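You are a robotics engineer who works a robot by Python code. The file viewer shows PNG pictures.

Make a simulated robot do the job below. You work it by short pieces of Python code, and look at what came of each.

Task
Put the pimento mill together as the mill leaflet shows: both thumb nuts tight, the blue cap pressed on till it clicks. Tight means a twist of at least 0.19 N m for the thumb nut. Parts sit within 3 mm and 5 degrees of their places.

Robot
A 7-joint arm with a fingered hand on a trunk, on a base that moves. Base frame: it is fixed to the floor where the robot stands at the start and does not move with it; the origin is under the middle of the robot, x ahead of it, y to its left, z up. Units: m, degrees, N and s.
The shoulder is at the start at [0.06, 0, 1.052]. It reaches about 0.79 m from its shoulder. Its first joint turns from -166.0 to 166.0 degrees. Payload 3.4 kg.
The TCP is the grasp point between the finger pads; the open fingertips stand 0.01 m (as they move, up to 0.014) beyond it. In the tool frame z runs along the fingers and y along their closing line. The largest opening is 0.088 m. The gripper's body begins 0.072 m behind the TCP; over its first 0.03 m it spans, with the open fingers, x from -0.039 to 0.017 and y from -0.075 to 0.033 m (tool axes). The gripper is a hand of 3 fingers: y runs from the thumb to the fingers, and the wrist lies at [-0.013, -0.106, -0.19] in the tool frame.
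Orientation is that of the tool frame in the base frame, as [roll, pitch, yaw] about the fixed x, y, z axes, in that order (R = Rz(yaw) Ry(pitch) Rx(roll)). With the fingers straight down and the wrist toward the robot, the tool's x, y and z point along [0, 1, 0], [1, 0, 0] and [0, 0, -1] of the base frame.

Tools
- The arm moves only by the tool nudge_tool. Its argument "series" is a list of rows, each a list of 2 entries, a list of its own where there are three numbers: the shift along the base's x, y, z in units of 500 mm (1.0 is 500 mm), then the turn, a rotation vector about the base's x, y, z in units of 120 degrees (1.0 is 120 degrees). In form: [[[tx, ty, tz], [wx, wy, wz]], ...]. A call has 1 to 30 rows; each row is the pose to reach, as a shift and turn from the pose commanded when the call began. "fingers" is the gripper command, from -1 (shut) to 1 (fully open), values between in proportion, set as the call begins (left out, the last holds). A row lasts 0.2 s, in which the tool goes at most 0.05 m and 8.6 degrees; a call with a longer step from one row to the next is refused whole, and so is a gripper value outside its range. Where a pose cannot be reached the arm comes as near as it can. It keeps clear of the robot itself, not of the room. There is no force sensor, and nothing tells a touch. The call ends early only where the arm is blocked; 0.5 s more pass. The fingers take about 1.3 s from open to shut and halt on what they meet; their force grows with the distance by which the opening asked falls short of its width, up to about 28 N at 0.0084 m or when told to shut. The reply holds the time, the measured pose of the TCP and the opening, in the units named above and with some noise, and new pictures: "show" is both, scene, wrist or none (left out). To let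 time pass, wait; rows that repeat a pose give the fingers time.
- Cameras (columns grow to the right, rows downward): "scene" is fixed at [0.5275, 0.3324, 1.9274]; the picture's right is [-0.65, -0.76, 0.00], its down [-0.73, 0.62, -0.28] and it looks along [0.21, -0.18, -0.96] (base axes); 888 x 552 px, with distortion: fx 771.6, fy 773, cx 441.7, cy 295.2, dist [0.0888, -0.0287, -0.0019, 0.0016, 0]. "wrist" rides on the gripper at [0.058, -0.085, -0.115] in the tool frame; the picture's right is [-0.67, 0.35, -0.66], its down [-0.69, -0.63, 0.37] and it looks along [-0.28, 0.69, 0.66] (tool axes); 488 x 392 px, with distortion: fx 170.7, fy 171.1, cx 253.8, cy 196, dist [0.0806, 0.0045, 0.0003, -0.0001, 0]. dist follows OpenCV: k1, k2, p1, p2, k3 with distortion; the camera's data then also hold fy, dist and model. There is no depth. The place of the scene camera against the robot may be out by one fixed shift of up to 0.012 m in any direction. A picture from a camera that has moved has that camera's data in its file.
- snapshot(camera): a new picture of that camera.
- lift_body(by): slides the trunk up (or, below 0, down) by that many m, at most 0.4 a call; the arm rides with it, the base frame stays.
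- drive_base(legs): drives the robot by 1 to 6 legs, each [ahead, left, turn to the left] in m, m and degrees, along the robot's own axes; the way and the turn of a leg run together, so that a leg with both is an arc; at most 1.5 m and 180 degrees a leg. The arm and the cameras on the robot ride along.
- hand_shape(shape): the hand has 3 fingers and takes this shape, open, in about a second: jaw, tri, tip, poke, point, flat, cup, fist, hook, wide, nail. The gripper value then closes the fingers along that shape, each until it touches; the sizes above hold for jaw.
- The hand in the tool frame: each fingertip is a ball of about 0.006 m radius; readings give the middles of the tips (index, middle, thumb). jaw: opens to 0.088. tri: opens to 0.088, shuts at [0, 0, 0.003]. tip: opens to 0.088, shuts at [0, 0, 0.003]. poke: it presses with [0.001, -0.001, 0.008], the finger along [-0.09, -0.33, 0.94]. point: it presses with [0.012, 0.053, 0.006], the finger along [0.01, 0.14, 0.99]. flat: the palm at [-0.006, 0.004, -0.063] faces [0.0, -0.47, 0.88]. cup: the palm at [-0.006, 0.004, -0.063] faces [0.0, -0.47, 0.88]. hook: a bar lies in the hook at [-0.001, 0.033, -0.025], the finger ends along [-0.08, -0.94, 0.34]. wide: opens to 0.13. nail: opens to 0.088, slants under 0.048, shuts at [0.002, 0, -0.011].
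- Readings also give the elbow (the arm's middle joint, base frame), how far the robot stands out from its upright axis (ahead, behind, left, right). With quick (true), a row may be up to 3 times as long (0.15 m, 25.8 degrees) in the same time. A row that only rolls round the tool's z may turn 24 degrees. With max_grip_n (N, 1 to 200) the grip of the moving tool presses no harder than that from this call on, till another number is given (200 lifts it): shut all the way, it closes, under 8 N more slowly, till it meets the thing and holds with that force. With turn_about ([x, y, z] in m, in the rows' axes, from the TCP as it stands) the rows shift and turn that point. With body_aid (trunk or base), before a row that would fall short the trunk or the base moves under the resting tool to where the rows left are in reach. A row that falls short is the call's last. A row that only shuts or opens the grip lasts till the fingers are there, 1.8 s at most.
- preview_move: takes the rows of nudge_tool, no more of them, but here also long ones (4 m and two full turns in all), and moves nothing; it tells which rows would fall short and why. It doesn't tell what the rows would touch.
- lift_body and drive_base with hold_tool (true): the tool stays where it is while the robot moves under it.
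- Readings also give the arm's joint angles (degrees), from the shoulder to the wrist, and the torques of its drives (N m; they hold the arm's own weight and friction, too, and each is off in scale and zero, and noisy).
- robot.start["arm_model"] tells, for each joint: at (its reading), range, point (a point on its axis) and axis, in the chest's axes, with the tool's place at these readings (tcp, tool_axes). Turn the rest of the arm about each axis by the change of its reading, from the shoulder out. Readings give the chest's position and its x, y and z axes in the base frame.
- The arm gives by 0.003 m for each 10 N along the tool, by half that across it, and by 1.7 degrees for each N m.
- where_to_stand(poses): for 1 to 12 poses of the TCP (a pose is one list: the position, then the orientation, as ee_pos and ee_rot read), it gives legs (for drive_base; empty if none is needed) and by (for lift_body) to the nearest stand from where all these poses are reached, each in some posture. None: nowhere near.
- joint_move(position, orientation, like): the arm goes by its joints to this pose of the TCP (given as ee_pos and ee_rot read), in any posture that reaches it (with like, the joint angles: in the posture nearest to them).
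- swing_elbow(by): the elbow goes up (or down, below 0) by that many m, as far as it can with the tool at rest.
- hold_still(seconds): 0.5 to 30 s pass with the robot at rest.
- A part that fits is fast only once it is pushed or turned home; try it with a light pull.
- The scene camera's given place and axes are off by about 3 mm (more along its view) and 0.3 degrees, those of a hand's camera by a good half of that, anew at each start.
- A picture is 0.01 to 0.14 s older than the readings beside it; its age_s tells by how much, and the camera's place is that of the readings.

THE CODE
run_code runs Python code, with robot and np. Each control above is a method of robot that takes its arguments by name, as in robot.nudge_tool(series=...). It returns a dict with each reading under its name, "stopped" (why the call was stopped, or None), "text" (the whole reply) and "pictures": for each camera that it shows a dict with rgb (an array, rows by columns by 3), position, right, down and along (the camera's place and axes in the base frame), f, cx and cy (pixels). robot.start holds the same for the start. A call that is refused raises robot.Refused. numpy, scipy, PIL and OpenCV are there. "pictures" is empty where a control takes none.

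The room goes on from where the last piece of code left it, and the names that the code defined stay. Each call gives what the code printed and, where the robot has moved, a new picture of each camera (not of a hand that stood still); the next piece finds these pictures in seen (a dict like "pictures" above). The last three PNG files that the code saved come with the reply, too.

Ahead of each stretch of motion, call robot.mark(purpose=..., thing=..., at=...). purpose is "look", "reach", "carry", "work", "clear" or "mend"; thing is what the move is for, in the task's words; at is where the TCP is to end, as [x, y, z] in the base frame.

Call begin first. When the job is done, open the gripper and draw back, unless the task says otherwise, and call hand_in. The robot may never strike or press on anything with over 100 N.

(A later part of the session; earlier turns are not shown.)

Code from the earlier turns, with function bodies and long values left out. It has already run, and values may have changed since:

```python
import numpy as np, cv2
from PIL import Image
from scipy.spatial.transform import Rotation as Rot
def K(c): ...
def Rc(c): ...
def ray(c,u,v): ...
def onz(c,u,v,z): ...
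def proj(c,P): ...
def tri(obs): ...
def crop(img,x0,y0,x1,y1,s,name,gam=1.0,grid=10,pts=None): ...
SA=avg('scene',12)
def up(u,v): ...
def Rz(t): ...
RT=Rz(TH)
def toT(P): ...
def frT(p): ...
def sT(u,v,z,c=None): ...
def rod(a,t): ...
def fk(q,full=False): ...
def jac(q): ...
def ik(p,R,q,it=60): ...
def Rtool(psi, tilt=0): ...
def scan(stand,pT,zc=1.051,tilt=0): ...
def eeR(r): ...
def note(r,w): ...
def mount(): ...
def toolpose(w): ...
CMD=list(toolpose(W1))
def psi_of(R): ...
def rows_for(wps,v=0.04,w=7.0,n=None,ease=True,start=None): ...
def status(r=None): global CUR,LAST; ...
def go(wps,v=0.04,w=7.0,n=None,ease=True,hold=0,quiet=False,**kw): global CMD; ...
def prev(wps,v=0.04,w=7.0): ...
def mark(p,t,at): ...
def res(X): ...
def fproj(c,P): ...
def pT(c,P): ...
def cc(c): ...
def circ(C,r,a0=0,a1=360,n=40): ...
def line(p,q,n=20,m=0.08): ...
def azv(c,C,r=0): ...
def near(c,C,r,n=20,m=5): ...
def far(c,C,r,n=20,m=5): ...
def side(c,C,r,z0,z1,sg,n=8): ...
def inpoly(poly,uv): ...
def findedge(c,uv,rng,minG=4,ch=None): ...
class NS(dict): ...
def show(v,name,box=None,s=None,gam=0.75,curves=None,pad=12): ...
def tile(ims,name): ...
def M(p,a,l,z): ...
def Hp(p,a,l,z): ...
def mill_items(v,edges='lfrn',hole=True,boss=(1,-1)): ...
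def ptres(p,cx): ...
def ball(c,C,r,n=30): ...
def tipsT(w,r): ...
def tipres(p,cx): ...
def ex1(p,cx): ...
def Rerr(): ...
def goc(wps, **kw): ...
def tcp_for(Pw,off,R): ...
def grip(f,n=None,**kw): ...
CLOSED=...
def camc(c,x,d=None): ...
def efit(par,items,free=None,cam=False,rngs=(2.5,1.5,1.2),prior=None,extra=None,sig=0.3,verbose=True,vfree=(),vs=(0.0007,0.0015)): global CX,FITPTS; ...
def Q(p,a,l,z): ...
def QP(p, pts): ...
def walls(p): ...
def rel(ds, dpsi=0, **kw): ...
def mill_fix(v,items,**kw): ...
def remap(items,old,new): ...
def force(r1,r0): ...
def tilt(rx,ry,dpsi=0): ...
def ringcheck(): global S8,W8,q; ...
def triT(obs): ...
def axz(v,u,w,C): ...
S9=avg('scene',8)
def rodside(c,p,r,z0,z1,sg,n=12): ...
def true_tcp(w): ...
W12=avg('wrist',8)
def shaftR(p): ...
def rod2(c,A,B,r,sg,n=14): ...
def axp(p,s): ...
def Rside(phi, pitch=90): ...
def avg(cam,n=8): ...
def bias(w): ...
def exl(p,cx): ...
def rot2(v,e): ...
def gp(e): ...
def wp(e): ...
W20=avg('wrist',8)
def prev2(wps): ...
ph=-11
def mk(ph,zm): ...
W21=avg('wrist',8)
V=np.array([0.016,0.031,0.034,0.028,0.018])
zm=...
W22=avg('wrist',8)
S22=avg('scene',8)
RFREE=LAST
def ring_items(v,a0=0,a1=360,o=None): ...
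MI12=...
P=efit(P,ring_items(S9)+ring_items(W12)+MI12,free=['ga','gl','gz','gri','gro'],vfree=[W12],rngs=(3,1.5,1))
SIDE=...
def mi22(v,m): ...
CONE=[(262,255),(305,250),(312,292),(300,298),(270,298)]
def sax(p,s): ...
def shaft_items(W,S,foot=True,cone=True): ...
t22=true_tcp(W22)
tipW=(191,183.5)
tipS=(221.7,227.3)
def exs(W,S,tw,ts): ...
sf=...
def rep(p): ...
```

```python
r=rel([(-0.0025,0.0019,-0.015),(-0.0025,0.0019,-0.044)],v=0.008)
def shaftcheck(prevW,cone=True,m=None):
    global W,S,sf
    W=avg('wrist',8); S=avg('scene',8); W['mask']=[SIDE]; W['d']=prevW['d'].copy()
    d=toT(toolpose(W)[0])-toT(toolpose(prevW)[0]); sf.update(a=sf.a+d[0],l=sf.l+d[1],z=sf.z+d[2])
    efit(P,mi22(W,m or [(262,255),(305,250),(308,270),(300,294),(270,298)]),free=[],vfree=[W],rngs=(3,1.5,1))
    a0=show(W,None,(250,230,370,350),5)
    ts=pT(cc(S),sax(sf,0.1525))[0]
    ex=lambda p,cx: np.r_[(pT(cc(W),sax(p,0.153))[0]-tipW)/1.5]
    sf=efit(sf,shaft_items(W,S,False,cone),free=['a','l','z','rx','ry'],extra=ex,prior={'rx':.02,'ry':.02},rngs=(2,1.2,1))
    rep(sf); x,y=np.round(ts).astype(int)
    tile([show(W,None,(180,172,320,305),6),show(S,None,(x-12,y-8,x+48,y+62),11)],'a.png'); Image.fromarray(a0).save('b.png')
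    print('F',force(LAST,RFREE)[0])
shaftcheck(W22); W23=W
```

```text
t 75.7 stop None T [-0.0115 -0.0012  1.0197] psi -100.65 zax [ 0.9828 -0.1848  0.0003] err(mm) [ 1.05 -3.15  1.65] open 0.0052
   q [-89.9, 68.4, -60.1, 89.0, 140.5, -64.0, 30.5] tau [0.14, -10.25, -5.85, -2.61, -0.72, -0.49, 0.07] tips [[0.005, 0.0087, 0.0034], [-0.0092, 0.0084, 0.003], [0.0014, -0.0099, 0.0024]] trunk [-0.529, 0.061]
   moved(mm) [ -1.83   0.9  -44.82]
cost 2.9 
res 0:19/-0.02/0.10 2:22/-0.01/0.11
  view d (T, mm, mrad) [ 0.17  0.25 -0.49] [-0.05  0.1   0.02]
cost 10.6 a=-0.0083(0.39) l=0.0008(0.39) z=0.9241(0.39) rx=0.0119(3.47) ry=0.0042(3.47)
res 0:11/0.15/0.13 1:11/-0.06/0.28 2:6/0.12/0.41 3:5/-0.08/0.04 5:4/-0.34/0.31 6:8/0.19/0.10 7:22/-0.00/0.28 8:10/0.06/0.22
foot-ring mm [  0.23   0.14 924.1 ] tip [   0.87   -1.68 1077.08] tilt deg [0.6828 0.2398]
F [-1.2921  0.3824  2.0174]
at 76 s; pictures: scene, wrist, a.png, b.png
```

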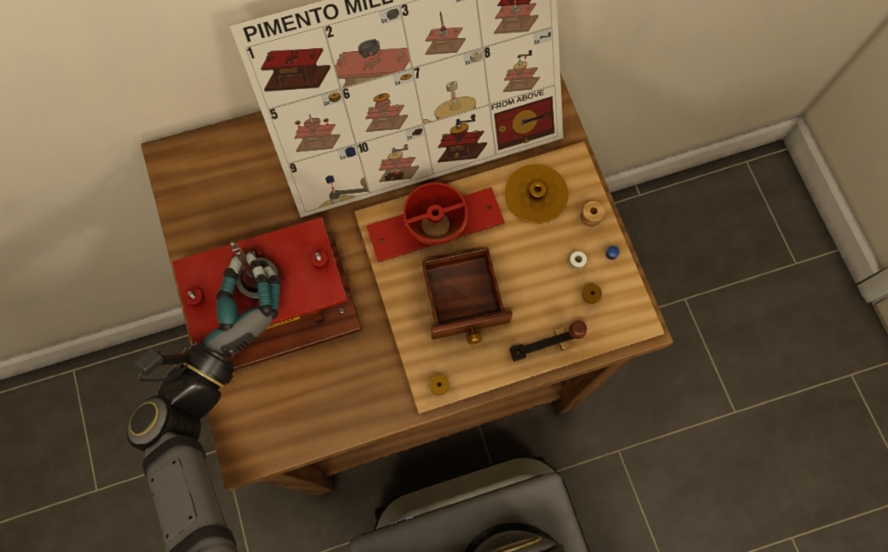

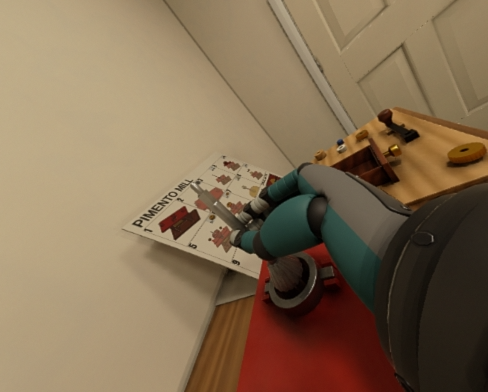

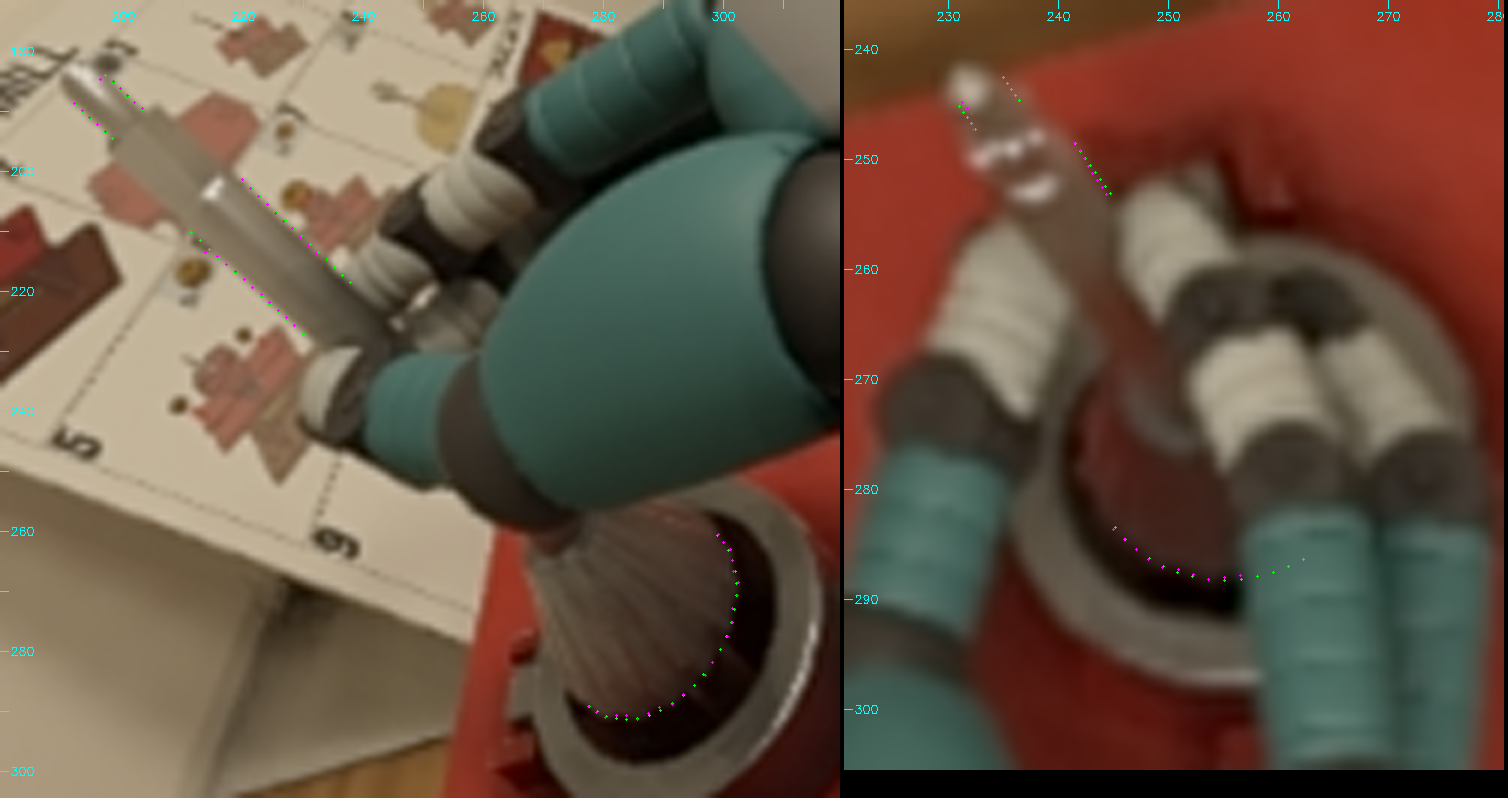

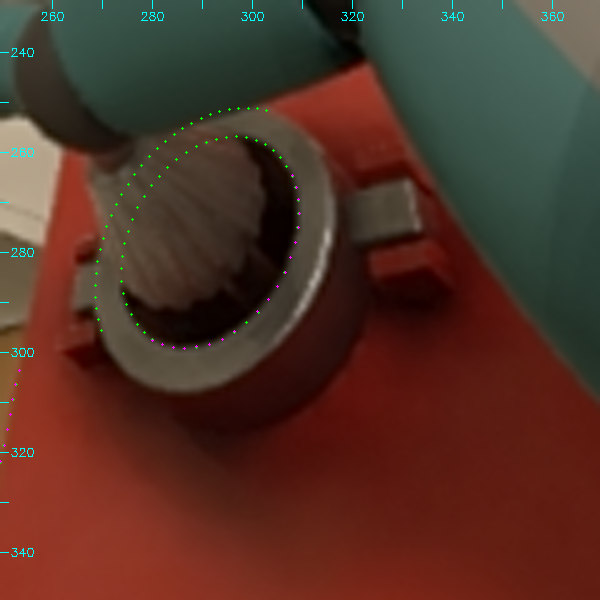

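```python
r=rel([(0.0002,0.0001,-0.017)],v=0.004)
shaftcheck(W23,cone=False); W24=W
Image.fromarray(np.hstack([crop(W23,182,174,222,214,14,None),crop(W24,182,174,222,214,14,None)])).save('c.png')
```

```text
t 77.1 stop None T [-0.0123  0.      1.0028] psi -100.73 zax [ 0.9825 -0.1861 -0.001 ] err(mm) [ 0.03 -2.    1.83] open 0.0052
   q [-89.2, 70.3, -58.6, 88.4, 140.9, -64.0, 32.2] tau [0.16, -10.45, -5.82, -2.39, -0.73, -0.54, 0.06] tips [[0.005, 0.0087, 0.0034], [-0.0094, 0.0089, 0.0032], [-0.0001, -0.0092, 0.0016]] trunk [-0.529, 0.061]
   moved(mm) [ -0.82   1.25 -16.82]
cost 7.7 
res 0:11/-0.02/0.08 1:12/-0.01/0.35 2:23/0.03/0.11
  view d (T, mm, mrad) [-0.53 -0.5   0.17] [ 0.16 -0.39 -0.27]
cost 17.3 a=-0.0089(1.29) l=-0.0012(1.26) z=0.9073(1.17) rx=-0.0083(9.26) ry=0.0003(9.53)
res 0:11/0.16/0.11 1:11/-0.14/0.09 2:6/-0.35/0.43 3:6/0.32/0.46 4:5/0.35/0.52 5:5/-0.16/0.44 6:6/-0.16/0.56
foot-ring mm [ -0.37  -1.86 907.29] tip [  -0.33   -0.58 1060.29] tilt deg [-0.4766  0.0175]
F [-0.6449  0.7027  1.8809]
at 77 s; pictures: scene, wrist, a.png, b.png, c.png
```

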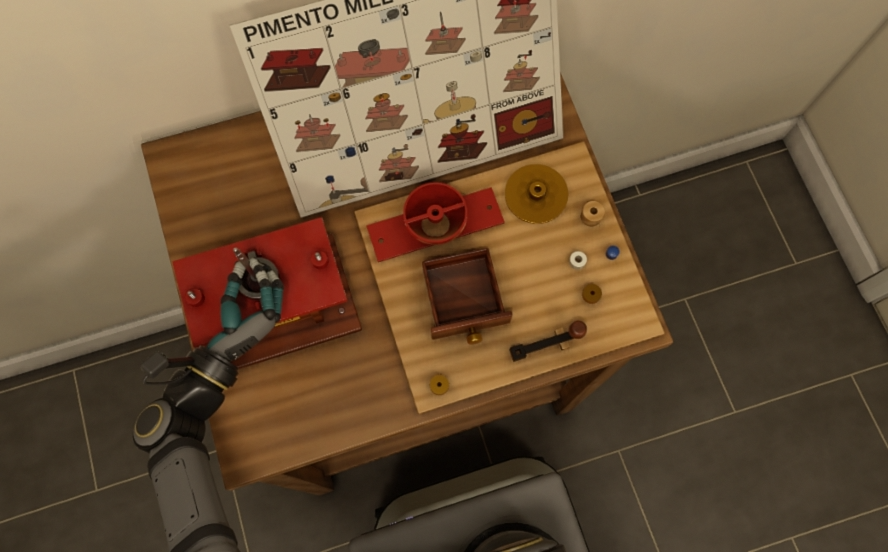

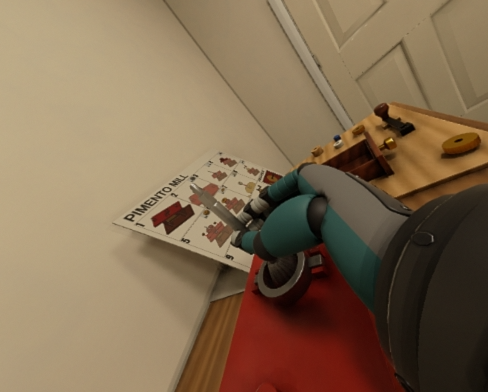

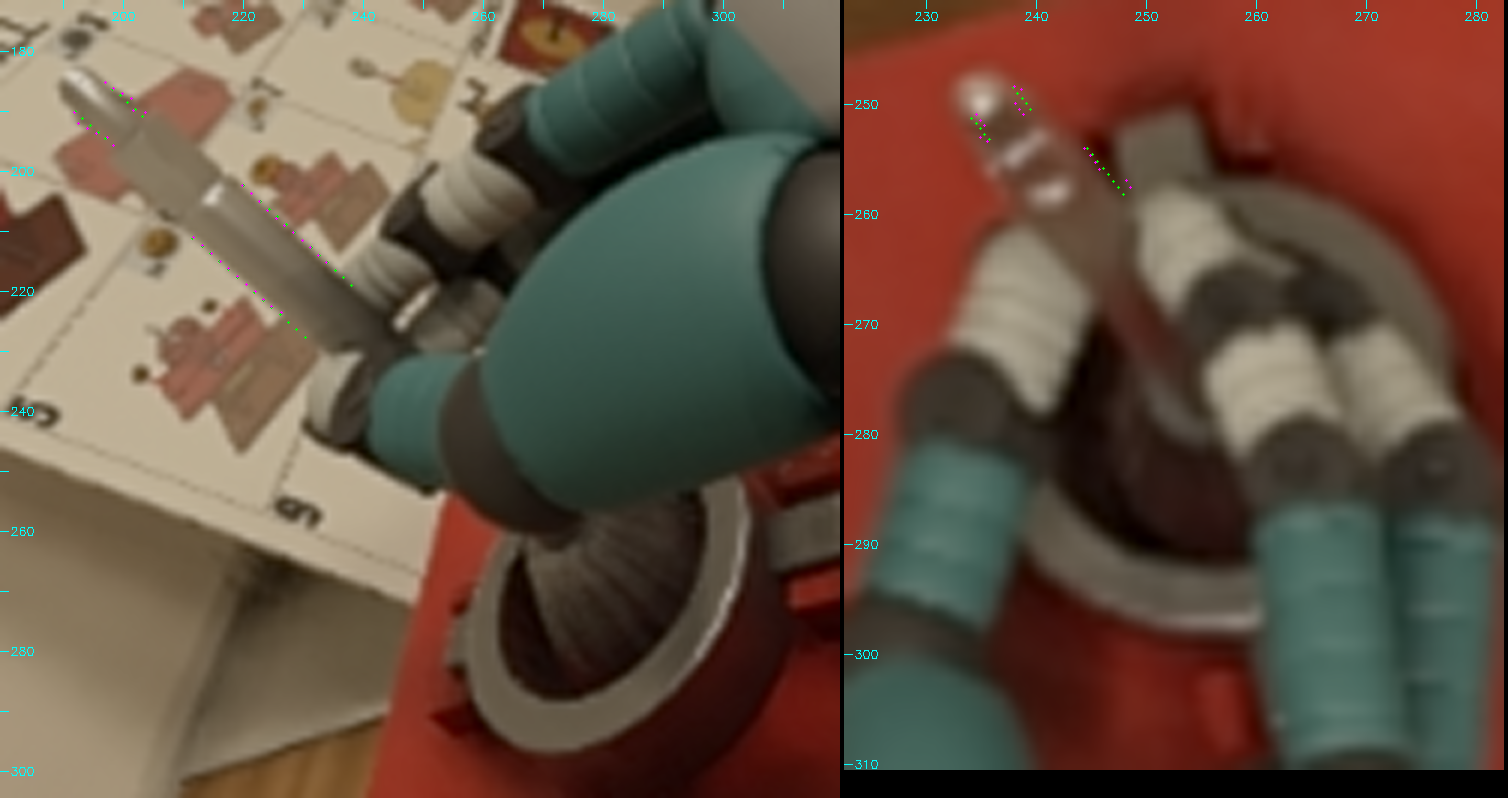

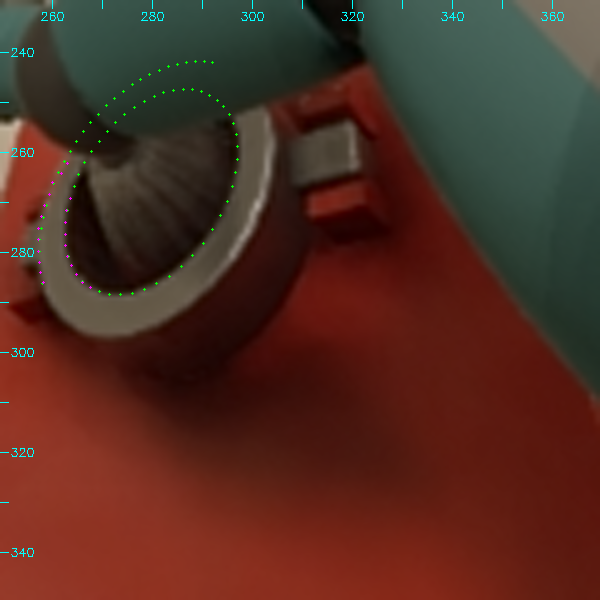

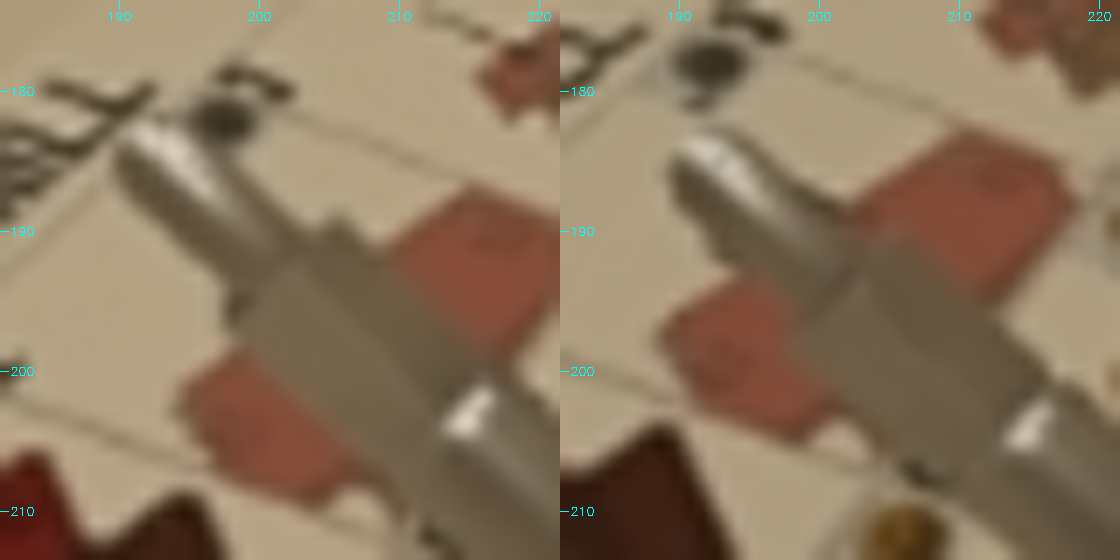

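```python
r=rel([(0.0,0.0003,-0.007)],v=0.003)
shaftcheck(W24,cone=False); W25=W
Image.fromarray(np.hstack([crop(W24,182,174,222,214,14,None),crop(W25,182,174,222,214,14,None)])).save('c.png')
```

```text
t 78.1 stop None T [-0.0126 -0.0004  0.996 ] psi -100.67 zax [ 0.9827 -0.1852 -0.0016] err(mm) [-0.31 -2.68  2.04] open 0.0052
   q [-88.9, 71.0, -58.0, 88.1, 141.0, -64.1, 32.9] tau [0.23, -10.64, -6.01, -2.84, -0.7, -0.54, 0.08] tips [[0.005, 0.0087, 0.0034], [-0.0094, 0.0089, 0.0032], [-0.0001, -0.0092, 0.0016]] trunk [-0.529, 0.061]
   moved(mm) [-0.34 -0.39 -6.79]
cost 10.4 
res 0:15/-0.04/0.08 1:11/-0.16/0.24 2:24/0.04/0.20
  view d (T, mm, mrad) [-0.5  -0.14  0.19] [ 2.13 -1.34 -1.46]
cost 6.7 a=-0.0082(1.19) l=-0.0000(1.16) z=0.9006(1.18) rx=0.0107(8.67) ry=-0.0063(8.98)
res 0:11/0.01/0.17 1:10/-0.00/0.06 2:4/-0.24/0.18 3:5/0.14/0.23 4:4/0.01/0.01 5:3/-0.00/0.19 6:8/0.01/0.48
foot-ring mm [  0.33  -0.64 900.63] tip [  -0.65   -2.29 1053.62] tilt deg [ 0.6156 -0.3636]
F [-1.4935  0.2855  1.4439]
at 78 s; pictures: scene, wrist, a.png, b.png, c.png
```

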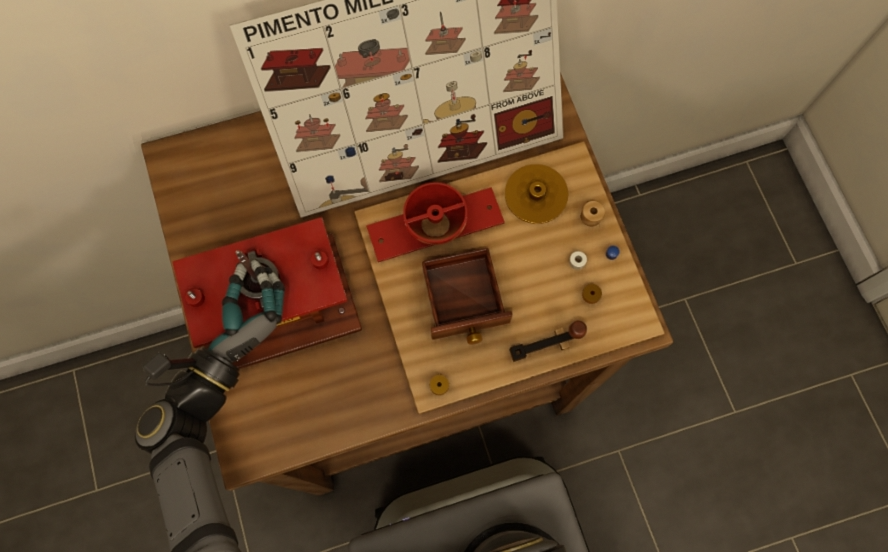

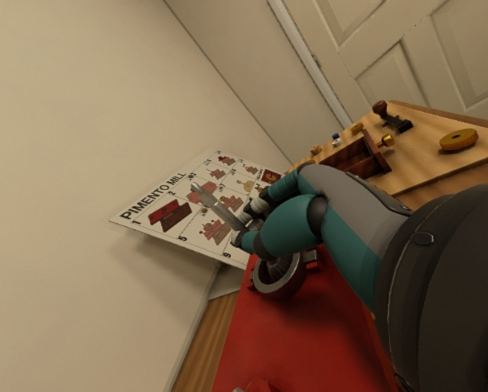

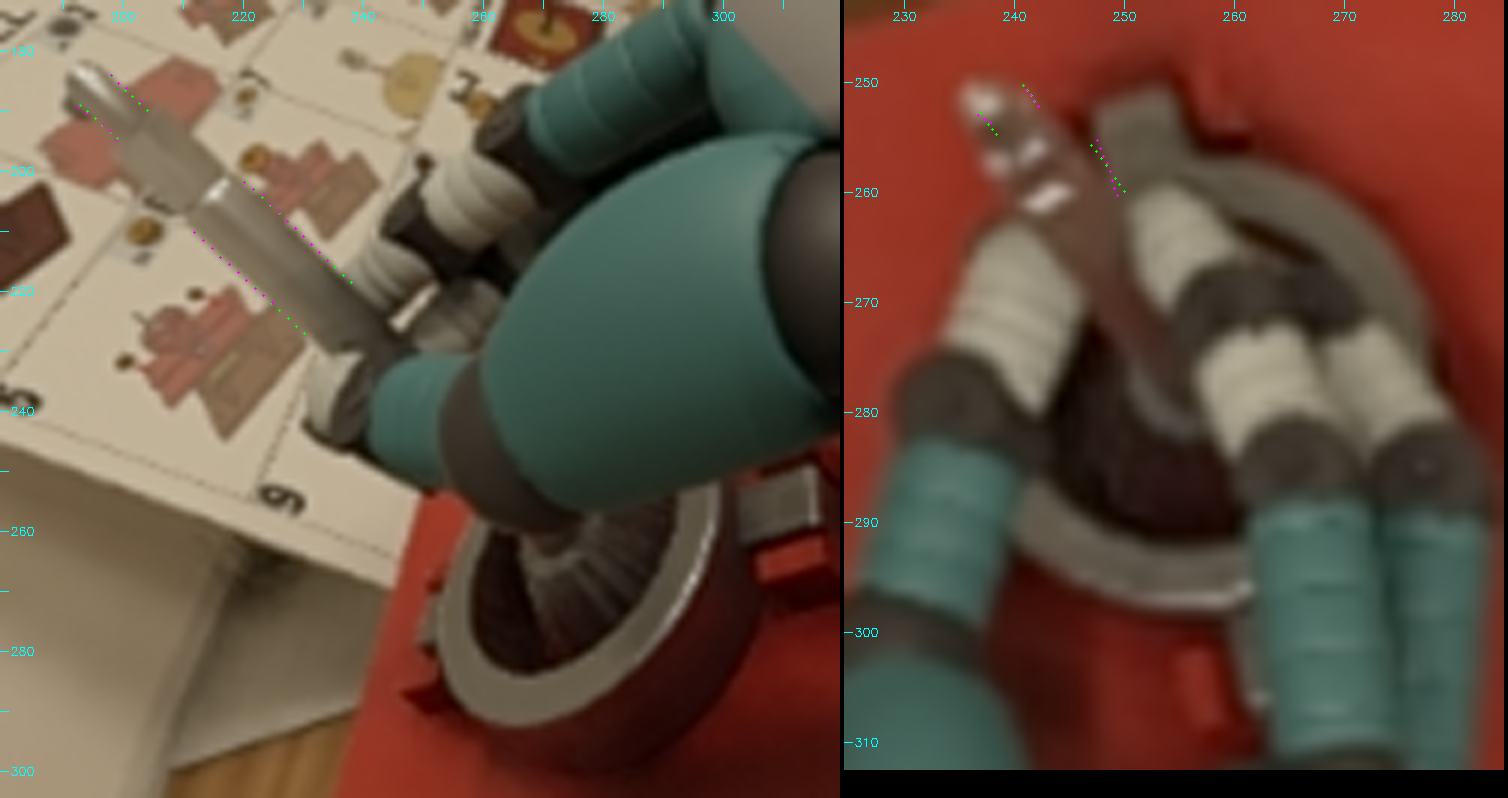

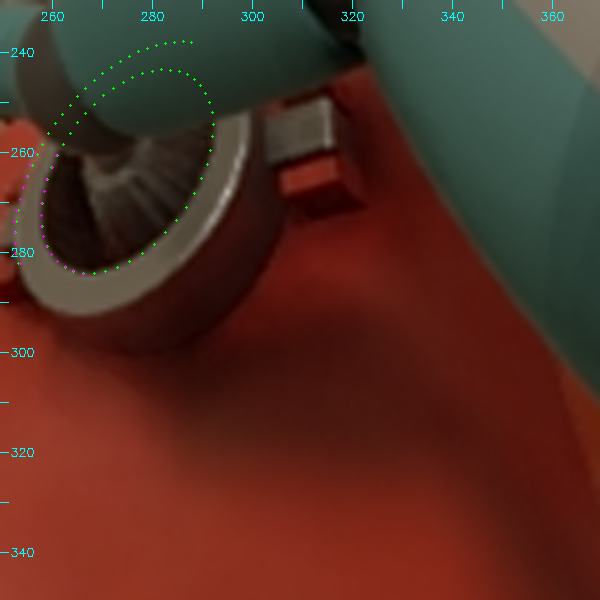

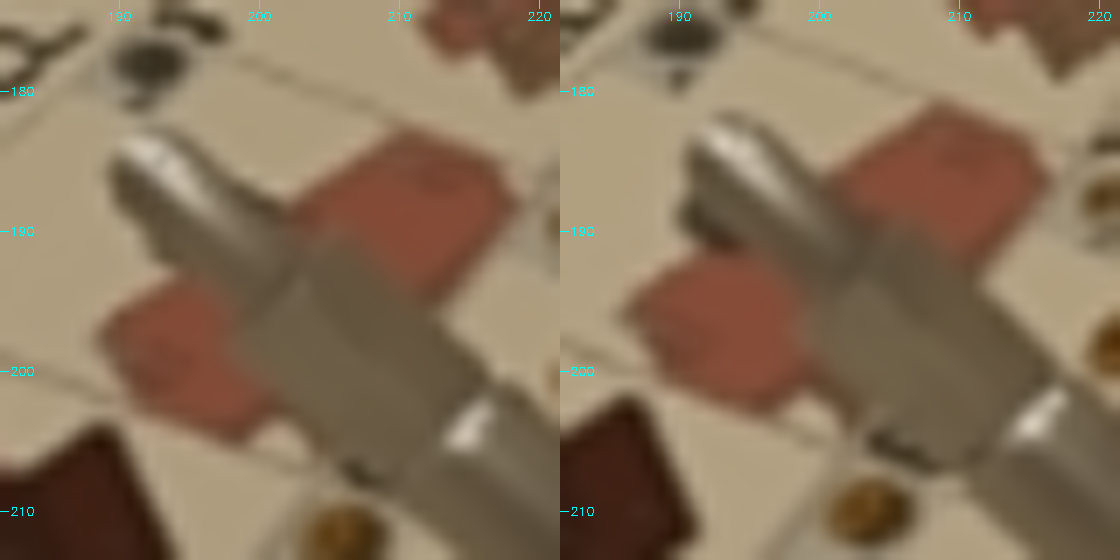

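```python
r=rel([(0.0,0.0003,-0.005)],v=0.0025)
shaftcheck(W25,cone=False); W26=W
Image.fromarray(np.hstack([crop(W25,182,174,222,214,14,None),crop(W26,182,174,222,214,14,None)])).save('c.png')
```

```text
t 79.1 stop None T [-0.0149 -0.0005  0.9928] psi -100.82 zax [ 0.9822 -0.1877  0.0019] err(mm) [-2.6  -3.06  3.76] open 0.0056
   q [-88.5, 71.6, -57.6, 87.6, 141.1, -64.3, 33.3] tau [-0.08, -9.7, -3.27, -1.99, 0.16, 0.19, -0.1] tips [[0.005, 0.0087, 0.0034], [-0.0094, 0.0089, 0.0032], [0.0023, -0.0101, 0.0018]] trunk [-0.529, 0.061]
   moved(mm) [-2.3  -0.07 -3.28]
cost 9.6 
res 0:15/-0.01/0.07 1:11/0.08/0.37 2:24/0.00/0.14
  view d (T, mm, mrad) [0.93 0.52 0.68] [ 0.29 -0.26 -0.06]
cost 15.9 a=-0.0072(1.18) l=-0.0022(1.15) z=0.8979(1.15) rx=-0.0146(8.67) ry=-0.0248(8.94)
res 0:11/0.12/0.17 1:13/-0.20/0.41 2:4/-0.20/0.28 3:3/-0.09/0.37 4:4/-0.02/0.59 5:5/0.42/0.19 6:7/-0.22/0.39
foot-ring mm [  1.31  -2.8  897.88] tip [  -2.49   -0.56 1050.81] tilt deg [-0.8387 -1.4217]
F [-0.1292  0.293   7.1685]
at 79 s; pictures: scene, wrist, a.png, b.png, c.png
```

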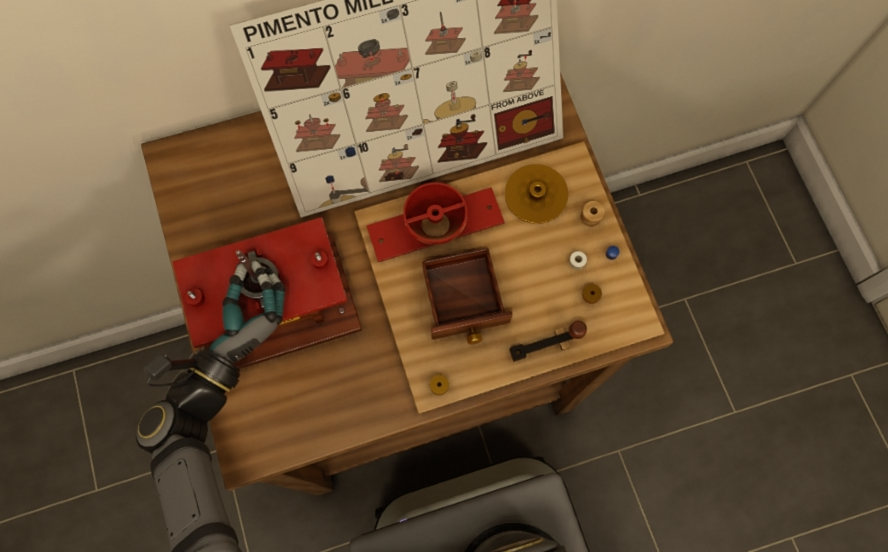

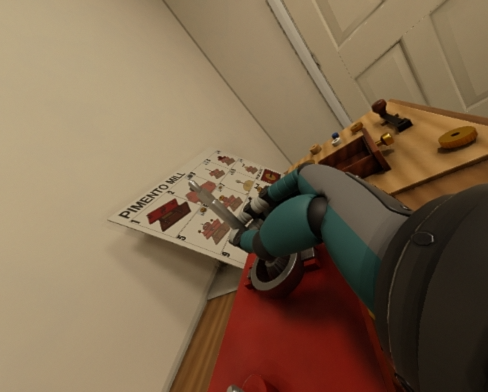

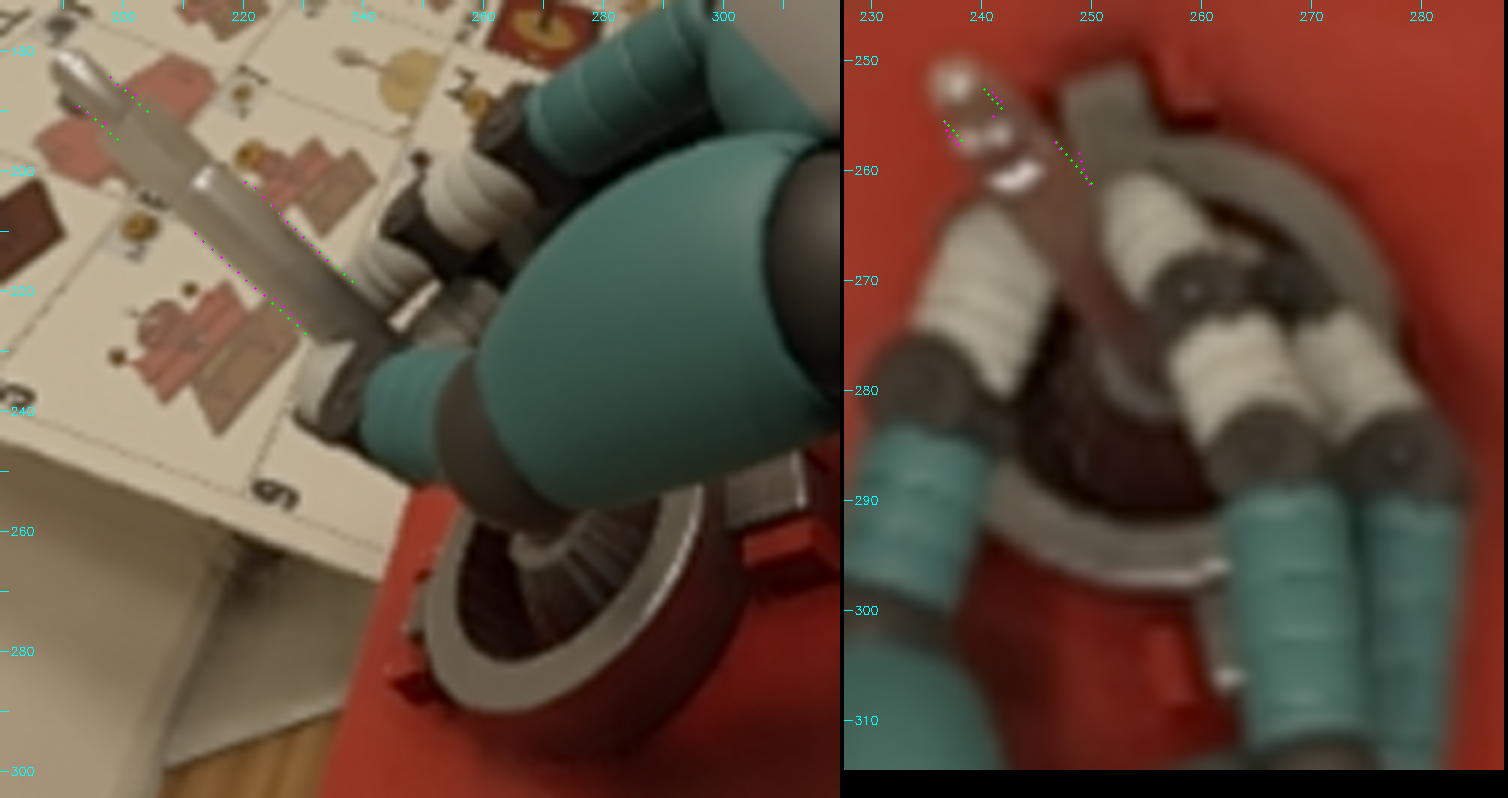

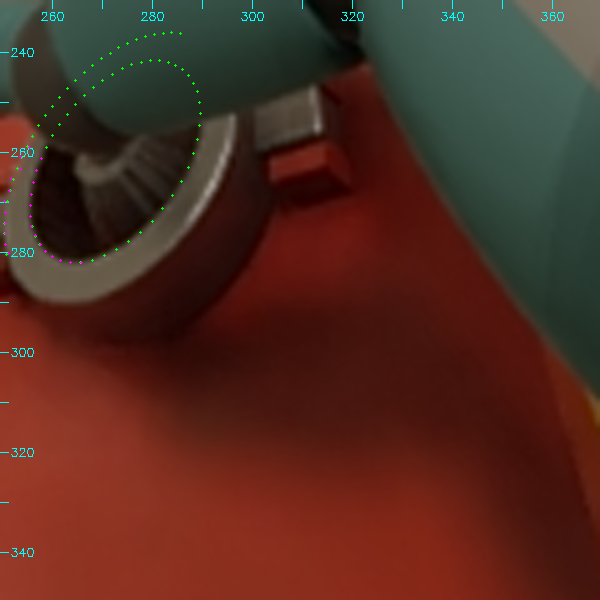

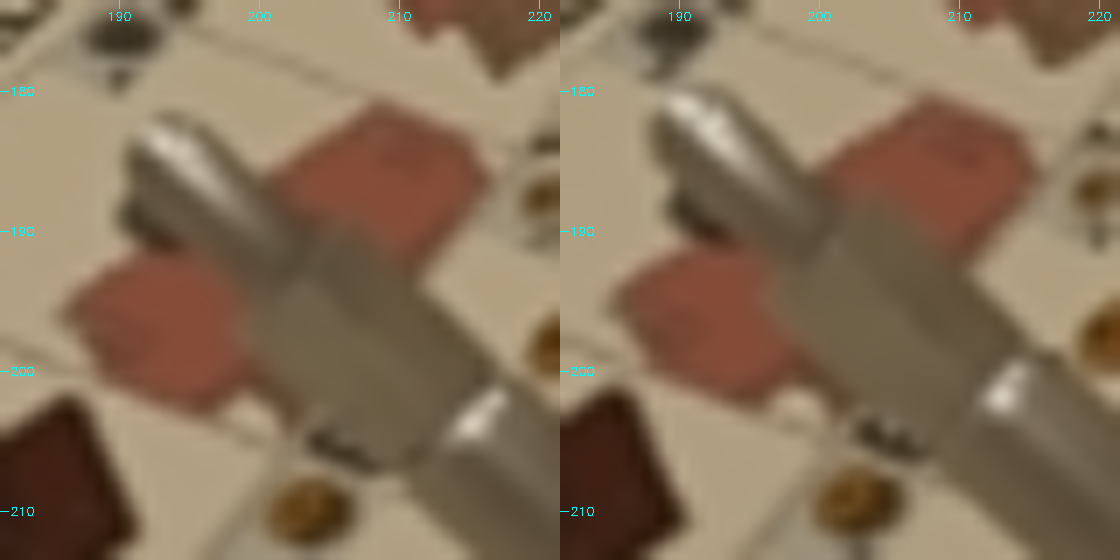

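```python
ims=[]
for v,box,s in((W12,(164,238,196,272),16),(SA,(248,270,280,302),16)):
    for z in (0.910,):
        ims.append(show(v,None,box,s,gam=0.3,curves=[circ((P.ma,P.ml,z),0.009,n=24),circ((P.ma,P.ml,z),0.0055,n=18)]))
    ims.append(crop(v,*box,s,None,0.3))
tile(ims[:2],'a.png'); tile(ims[2:],'b.png')
```

```text
at 79 s; pictures: a.png, b.png
```

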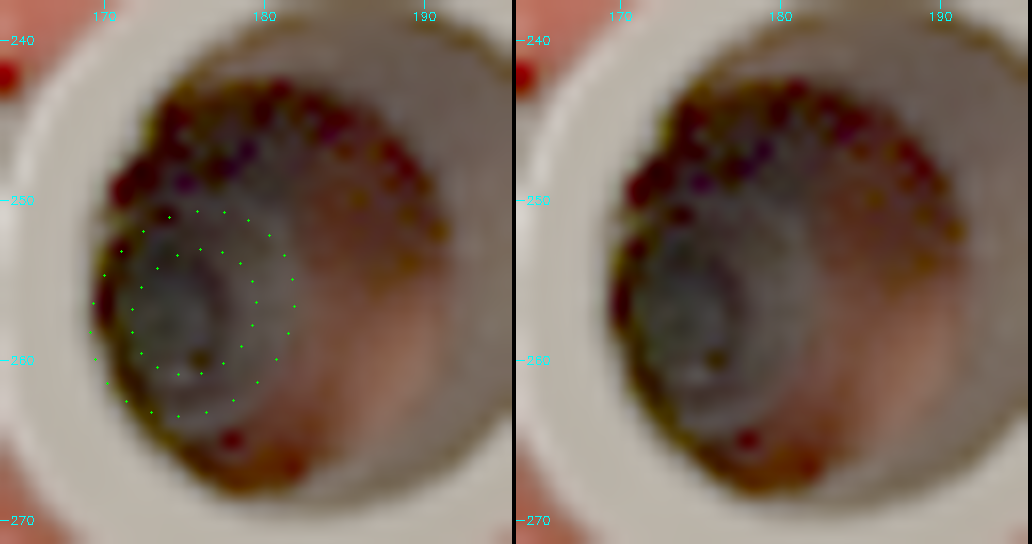

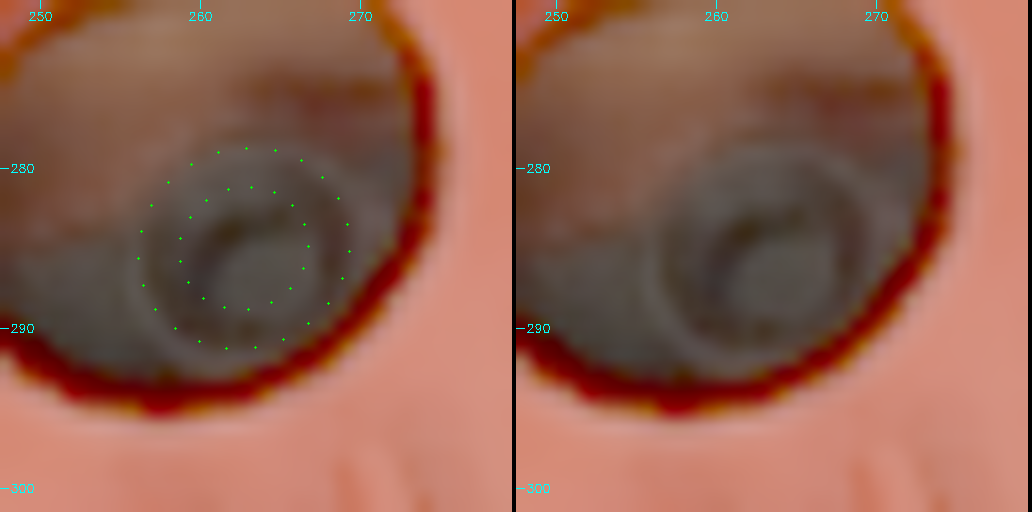

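```python
c0=toT(CMD[0]); zt_=RT.T@CMD[1][:,2]
from scipy.spatial.transform import Slerp
def sl(Ra,Rb,t): return Slerp([0,1],Rot.from_matrix([Ra,Rb]))(t).as_matrix()
hop=np.array([P.pa,P.pl,0.8964])
for ps in (0,-15,15):
  for zm in (1.06,1.14):
    Rb=Rtool(ps)
    path=[(c0-0.05*zt_+[0,0,0.015],CMD[1]),((-0.10,-0.04,zm),sl(CMD[1],Rb,0.35)),((-0.04,-0.2,(zm+0.98)/2),sl(CMD[1],Rb,0.85)),(hop+[0,0,0.04],Rb),(hop,Rb)]
    print(ps,zm,prev2(path), prev2(path+[(hop+[0,0,0.1],Rb),((-0.008,-0.08,1.13),Rb),((-0.008,0,1.12),Rb),((-0.008,0,0.99),Rb)]))
```

```text
0 1.06 (25, 'every row is in reach') (30, 'every row is in reach')
0 1.14 (26, 'every row is in reach') (30, 'every row is in reach')
-15 1.06 (24, 'every row is in reach') (30, 'every row is in reach')
-15 1.14 (24, 'every row is in reach') (30, 'every row is in reach')
15 1.06 (26, 'would fall short: row 13, 14 (row 13: joint 4 at its end (1 is at the shoulder); short by 0.006 m and 3.0 degrees; another posture of the arm reaches the last pose; with body_aid the robot looks for a') (30, 'would fall short: row 10, 11 (row 10: joint 4 at its end (1 is at the shoulder); short by 0.006 m and 3.0 degrees; another posture of the arm reaches the last pose; with body_aid the robot looks for a')
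15 1.14 (27, 'every row is in reach') (30, 'every row is in reach')
at 79 s; pictures: scene, wrist
```

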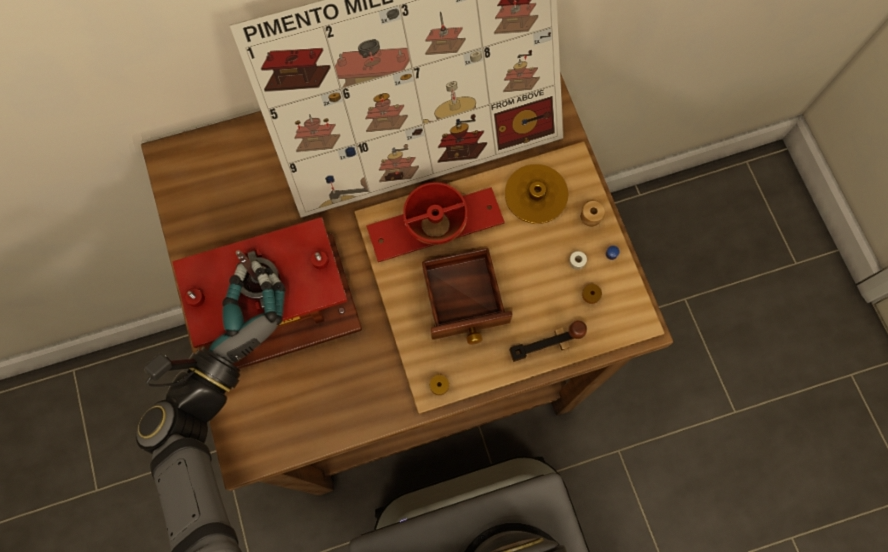

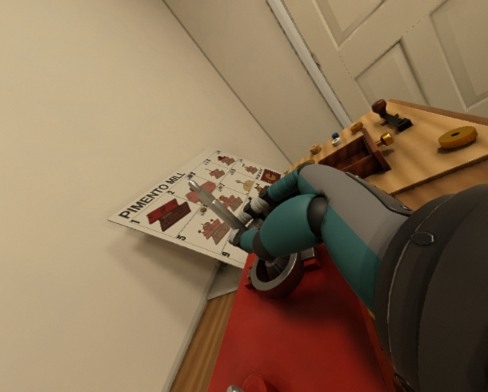

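```python
mark('clear','shaft with grinding cone',c0-0.045*zt_+[0,0,0.015])
r=rel([(0.001,0.0005,0.003)],n=1)
r=go([(c0+[0.001,0.0005,0.003],CMD[1])],n=1,hold=2,fingers=-0.22)
r=go([(c0-0.02*zt_+[0,0,0.004],CMD[1]),(c0-0.045*zt_+[0,0,0.015],CMD[1])],v=0.015)
W27=avg('wrist',8); S27=avg('scene',8)
crop(W27,180,150,320,300,7,'a.png',0.7); crop(S27,220,230,290,310,12,'b.png',0.7)
```

```text
t 79.7 stop None T [-0.0113  0.0002  0.9939] psi -100.79 zax [ 0.9823 -0.1873 -0.0019] err(mm) [-0.02 -2.94  1.88] open 0.0056
   q [-88.4, 71.3, -57.5, 87.5, 141.0, -64.4, 33.1] tau [0.25, -10.74, -4.79, -2.27, -0.47, -0.42, -0.07] tips [[0.005, 0.0087, 0.0034], [-0.0094, 0.0089, 0.0032], [0.0002, -0.0097, 0.0022]] trunk [-0.529, 0.061]
   moved(mm) [3.58 0.62 1.12]
t 81.7 stop None T [-0.0111  0.0004  0.9941] psi -100.79 zax [ 0.9823 -0.1871 -0.0021] err(mm) [ 0.22 -2.71  2.06] open 0.033
   q [-88.4, 71.3, -57.5, 87.4, 141.0, -64.4, 33.0] tau [-0.47, -10.77, -5.61, -2.04, -0.5, -0.36, -0.04] tips [[0.0053, 0.0235, 0.0026], [-0.0084, 0.0224, 0.0029], [0.0002, -0.0232, 0.0029]] trunk [-0.529, 0.061]
t 83.2 stop None T [-0.0562  0.0068  1.0051] psi -100.81 zax [ 0.9823 -0.1875 -0.0004] err(mm) [ 0.23 -4.36  1.05] open 0.033
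   q [-97.0, 66.8, -58.4, 95.0, 141.2, -67.0, 33.8] tau [-0.4, -9.68, -5.05, -2.61, -0.44, -0.44, 0.07] tips [[0.0053, 0.0235, 0.0026], [-0.0084, 0.0224, 0.0029], [0.0002, -0.0232, 0.0029]] trunk [-0.529, 0.061]
at 83 s; pictures: scene, wrist, a.png, b.png
```

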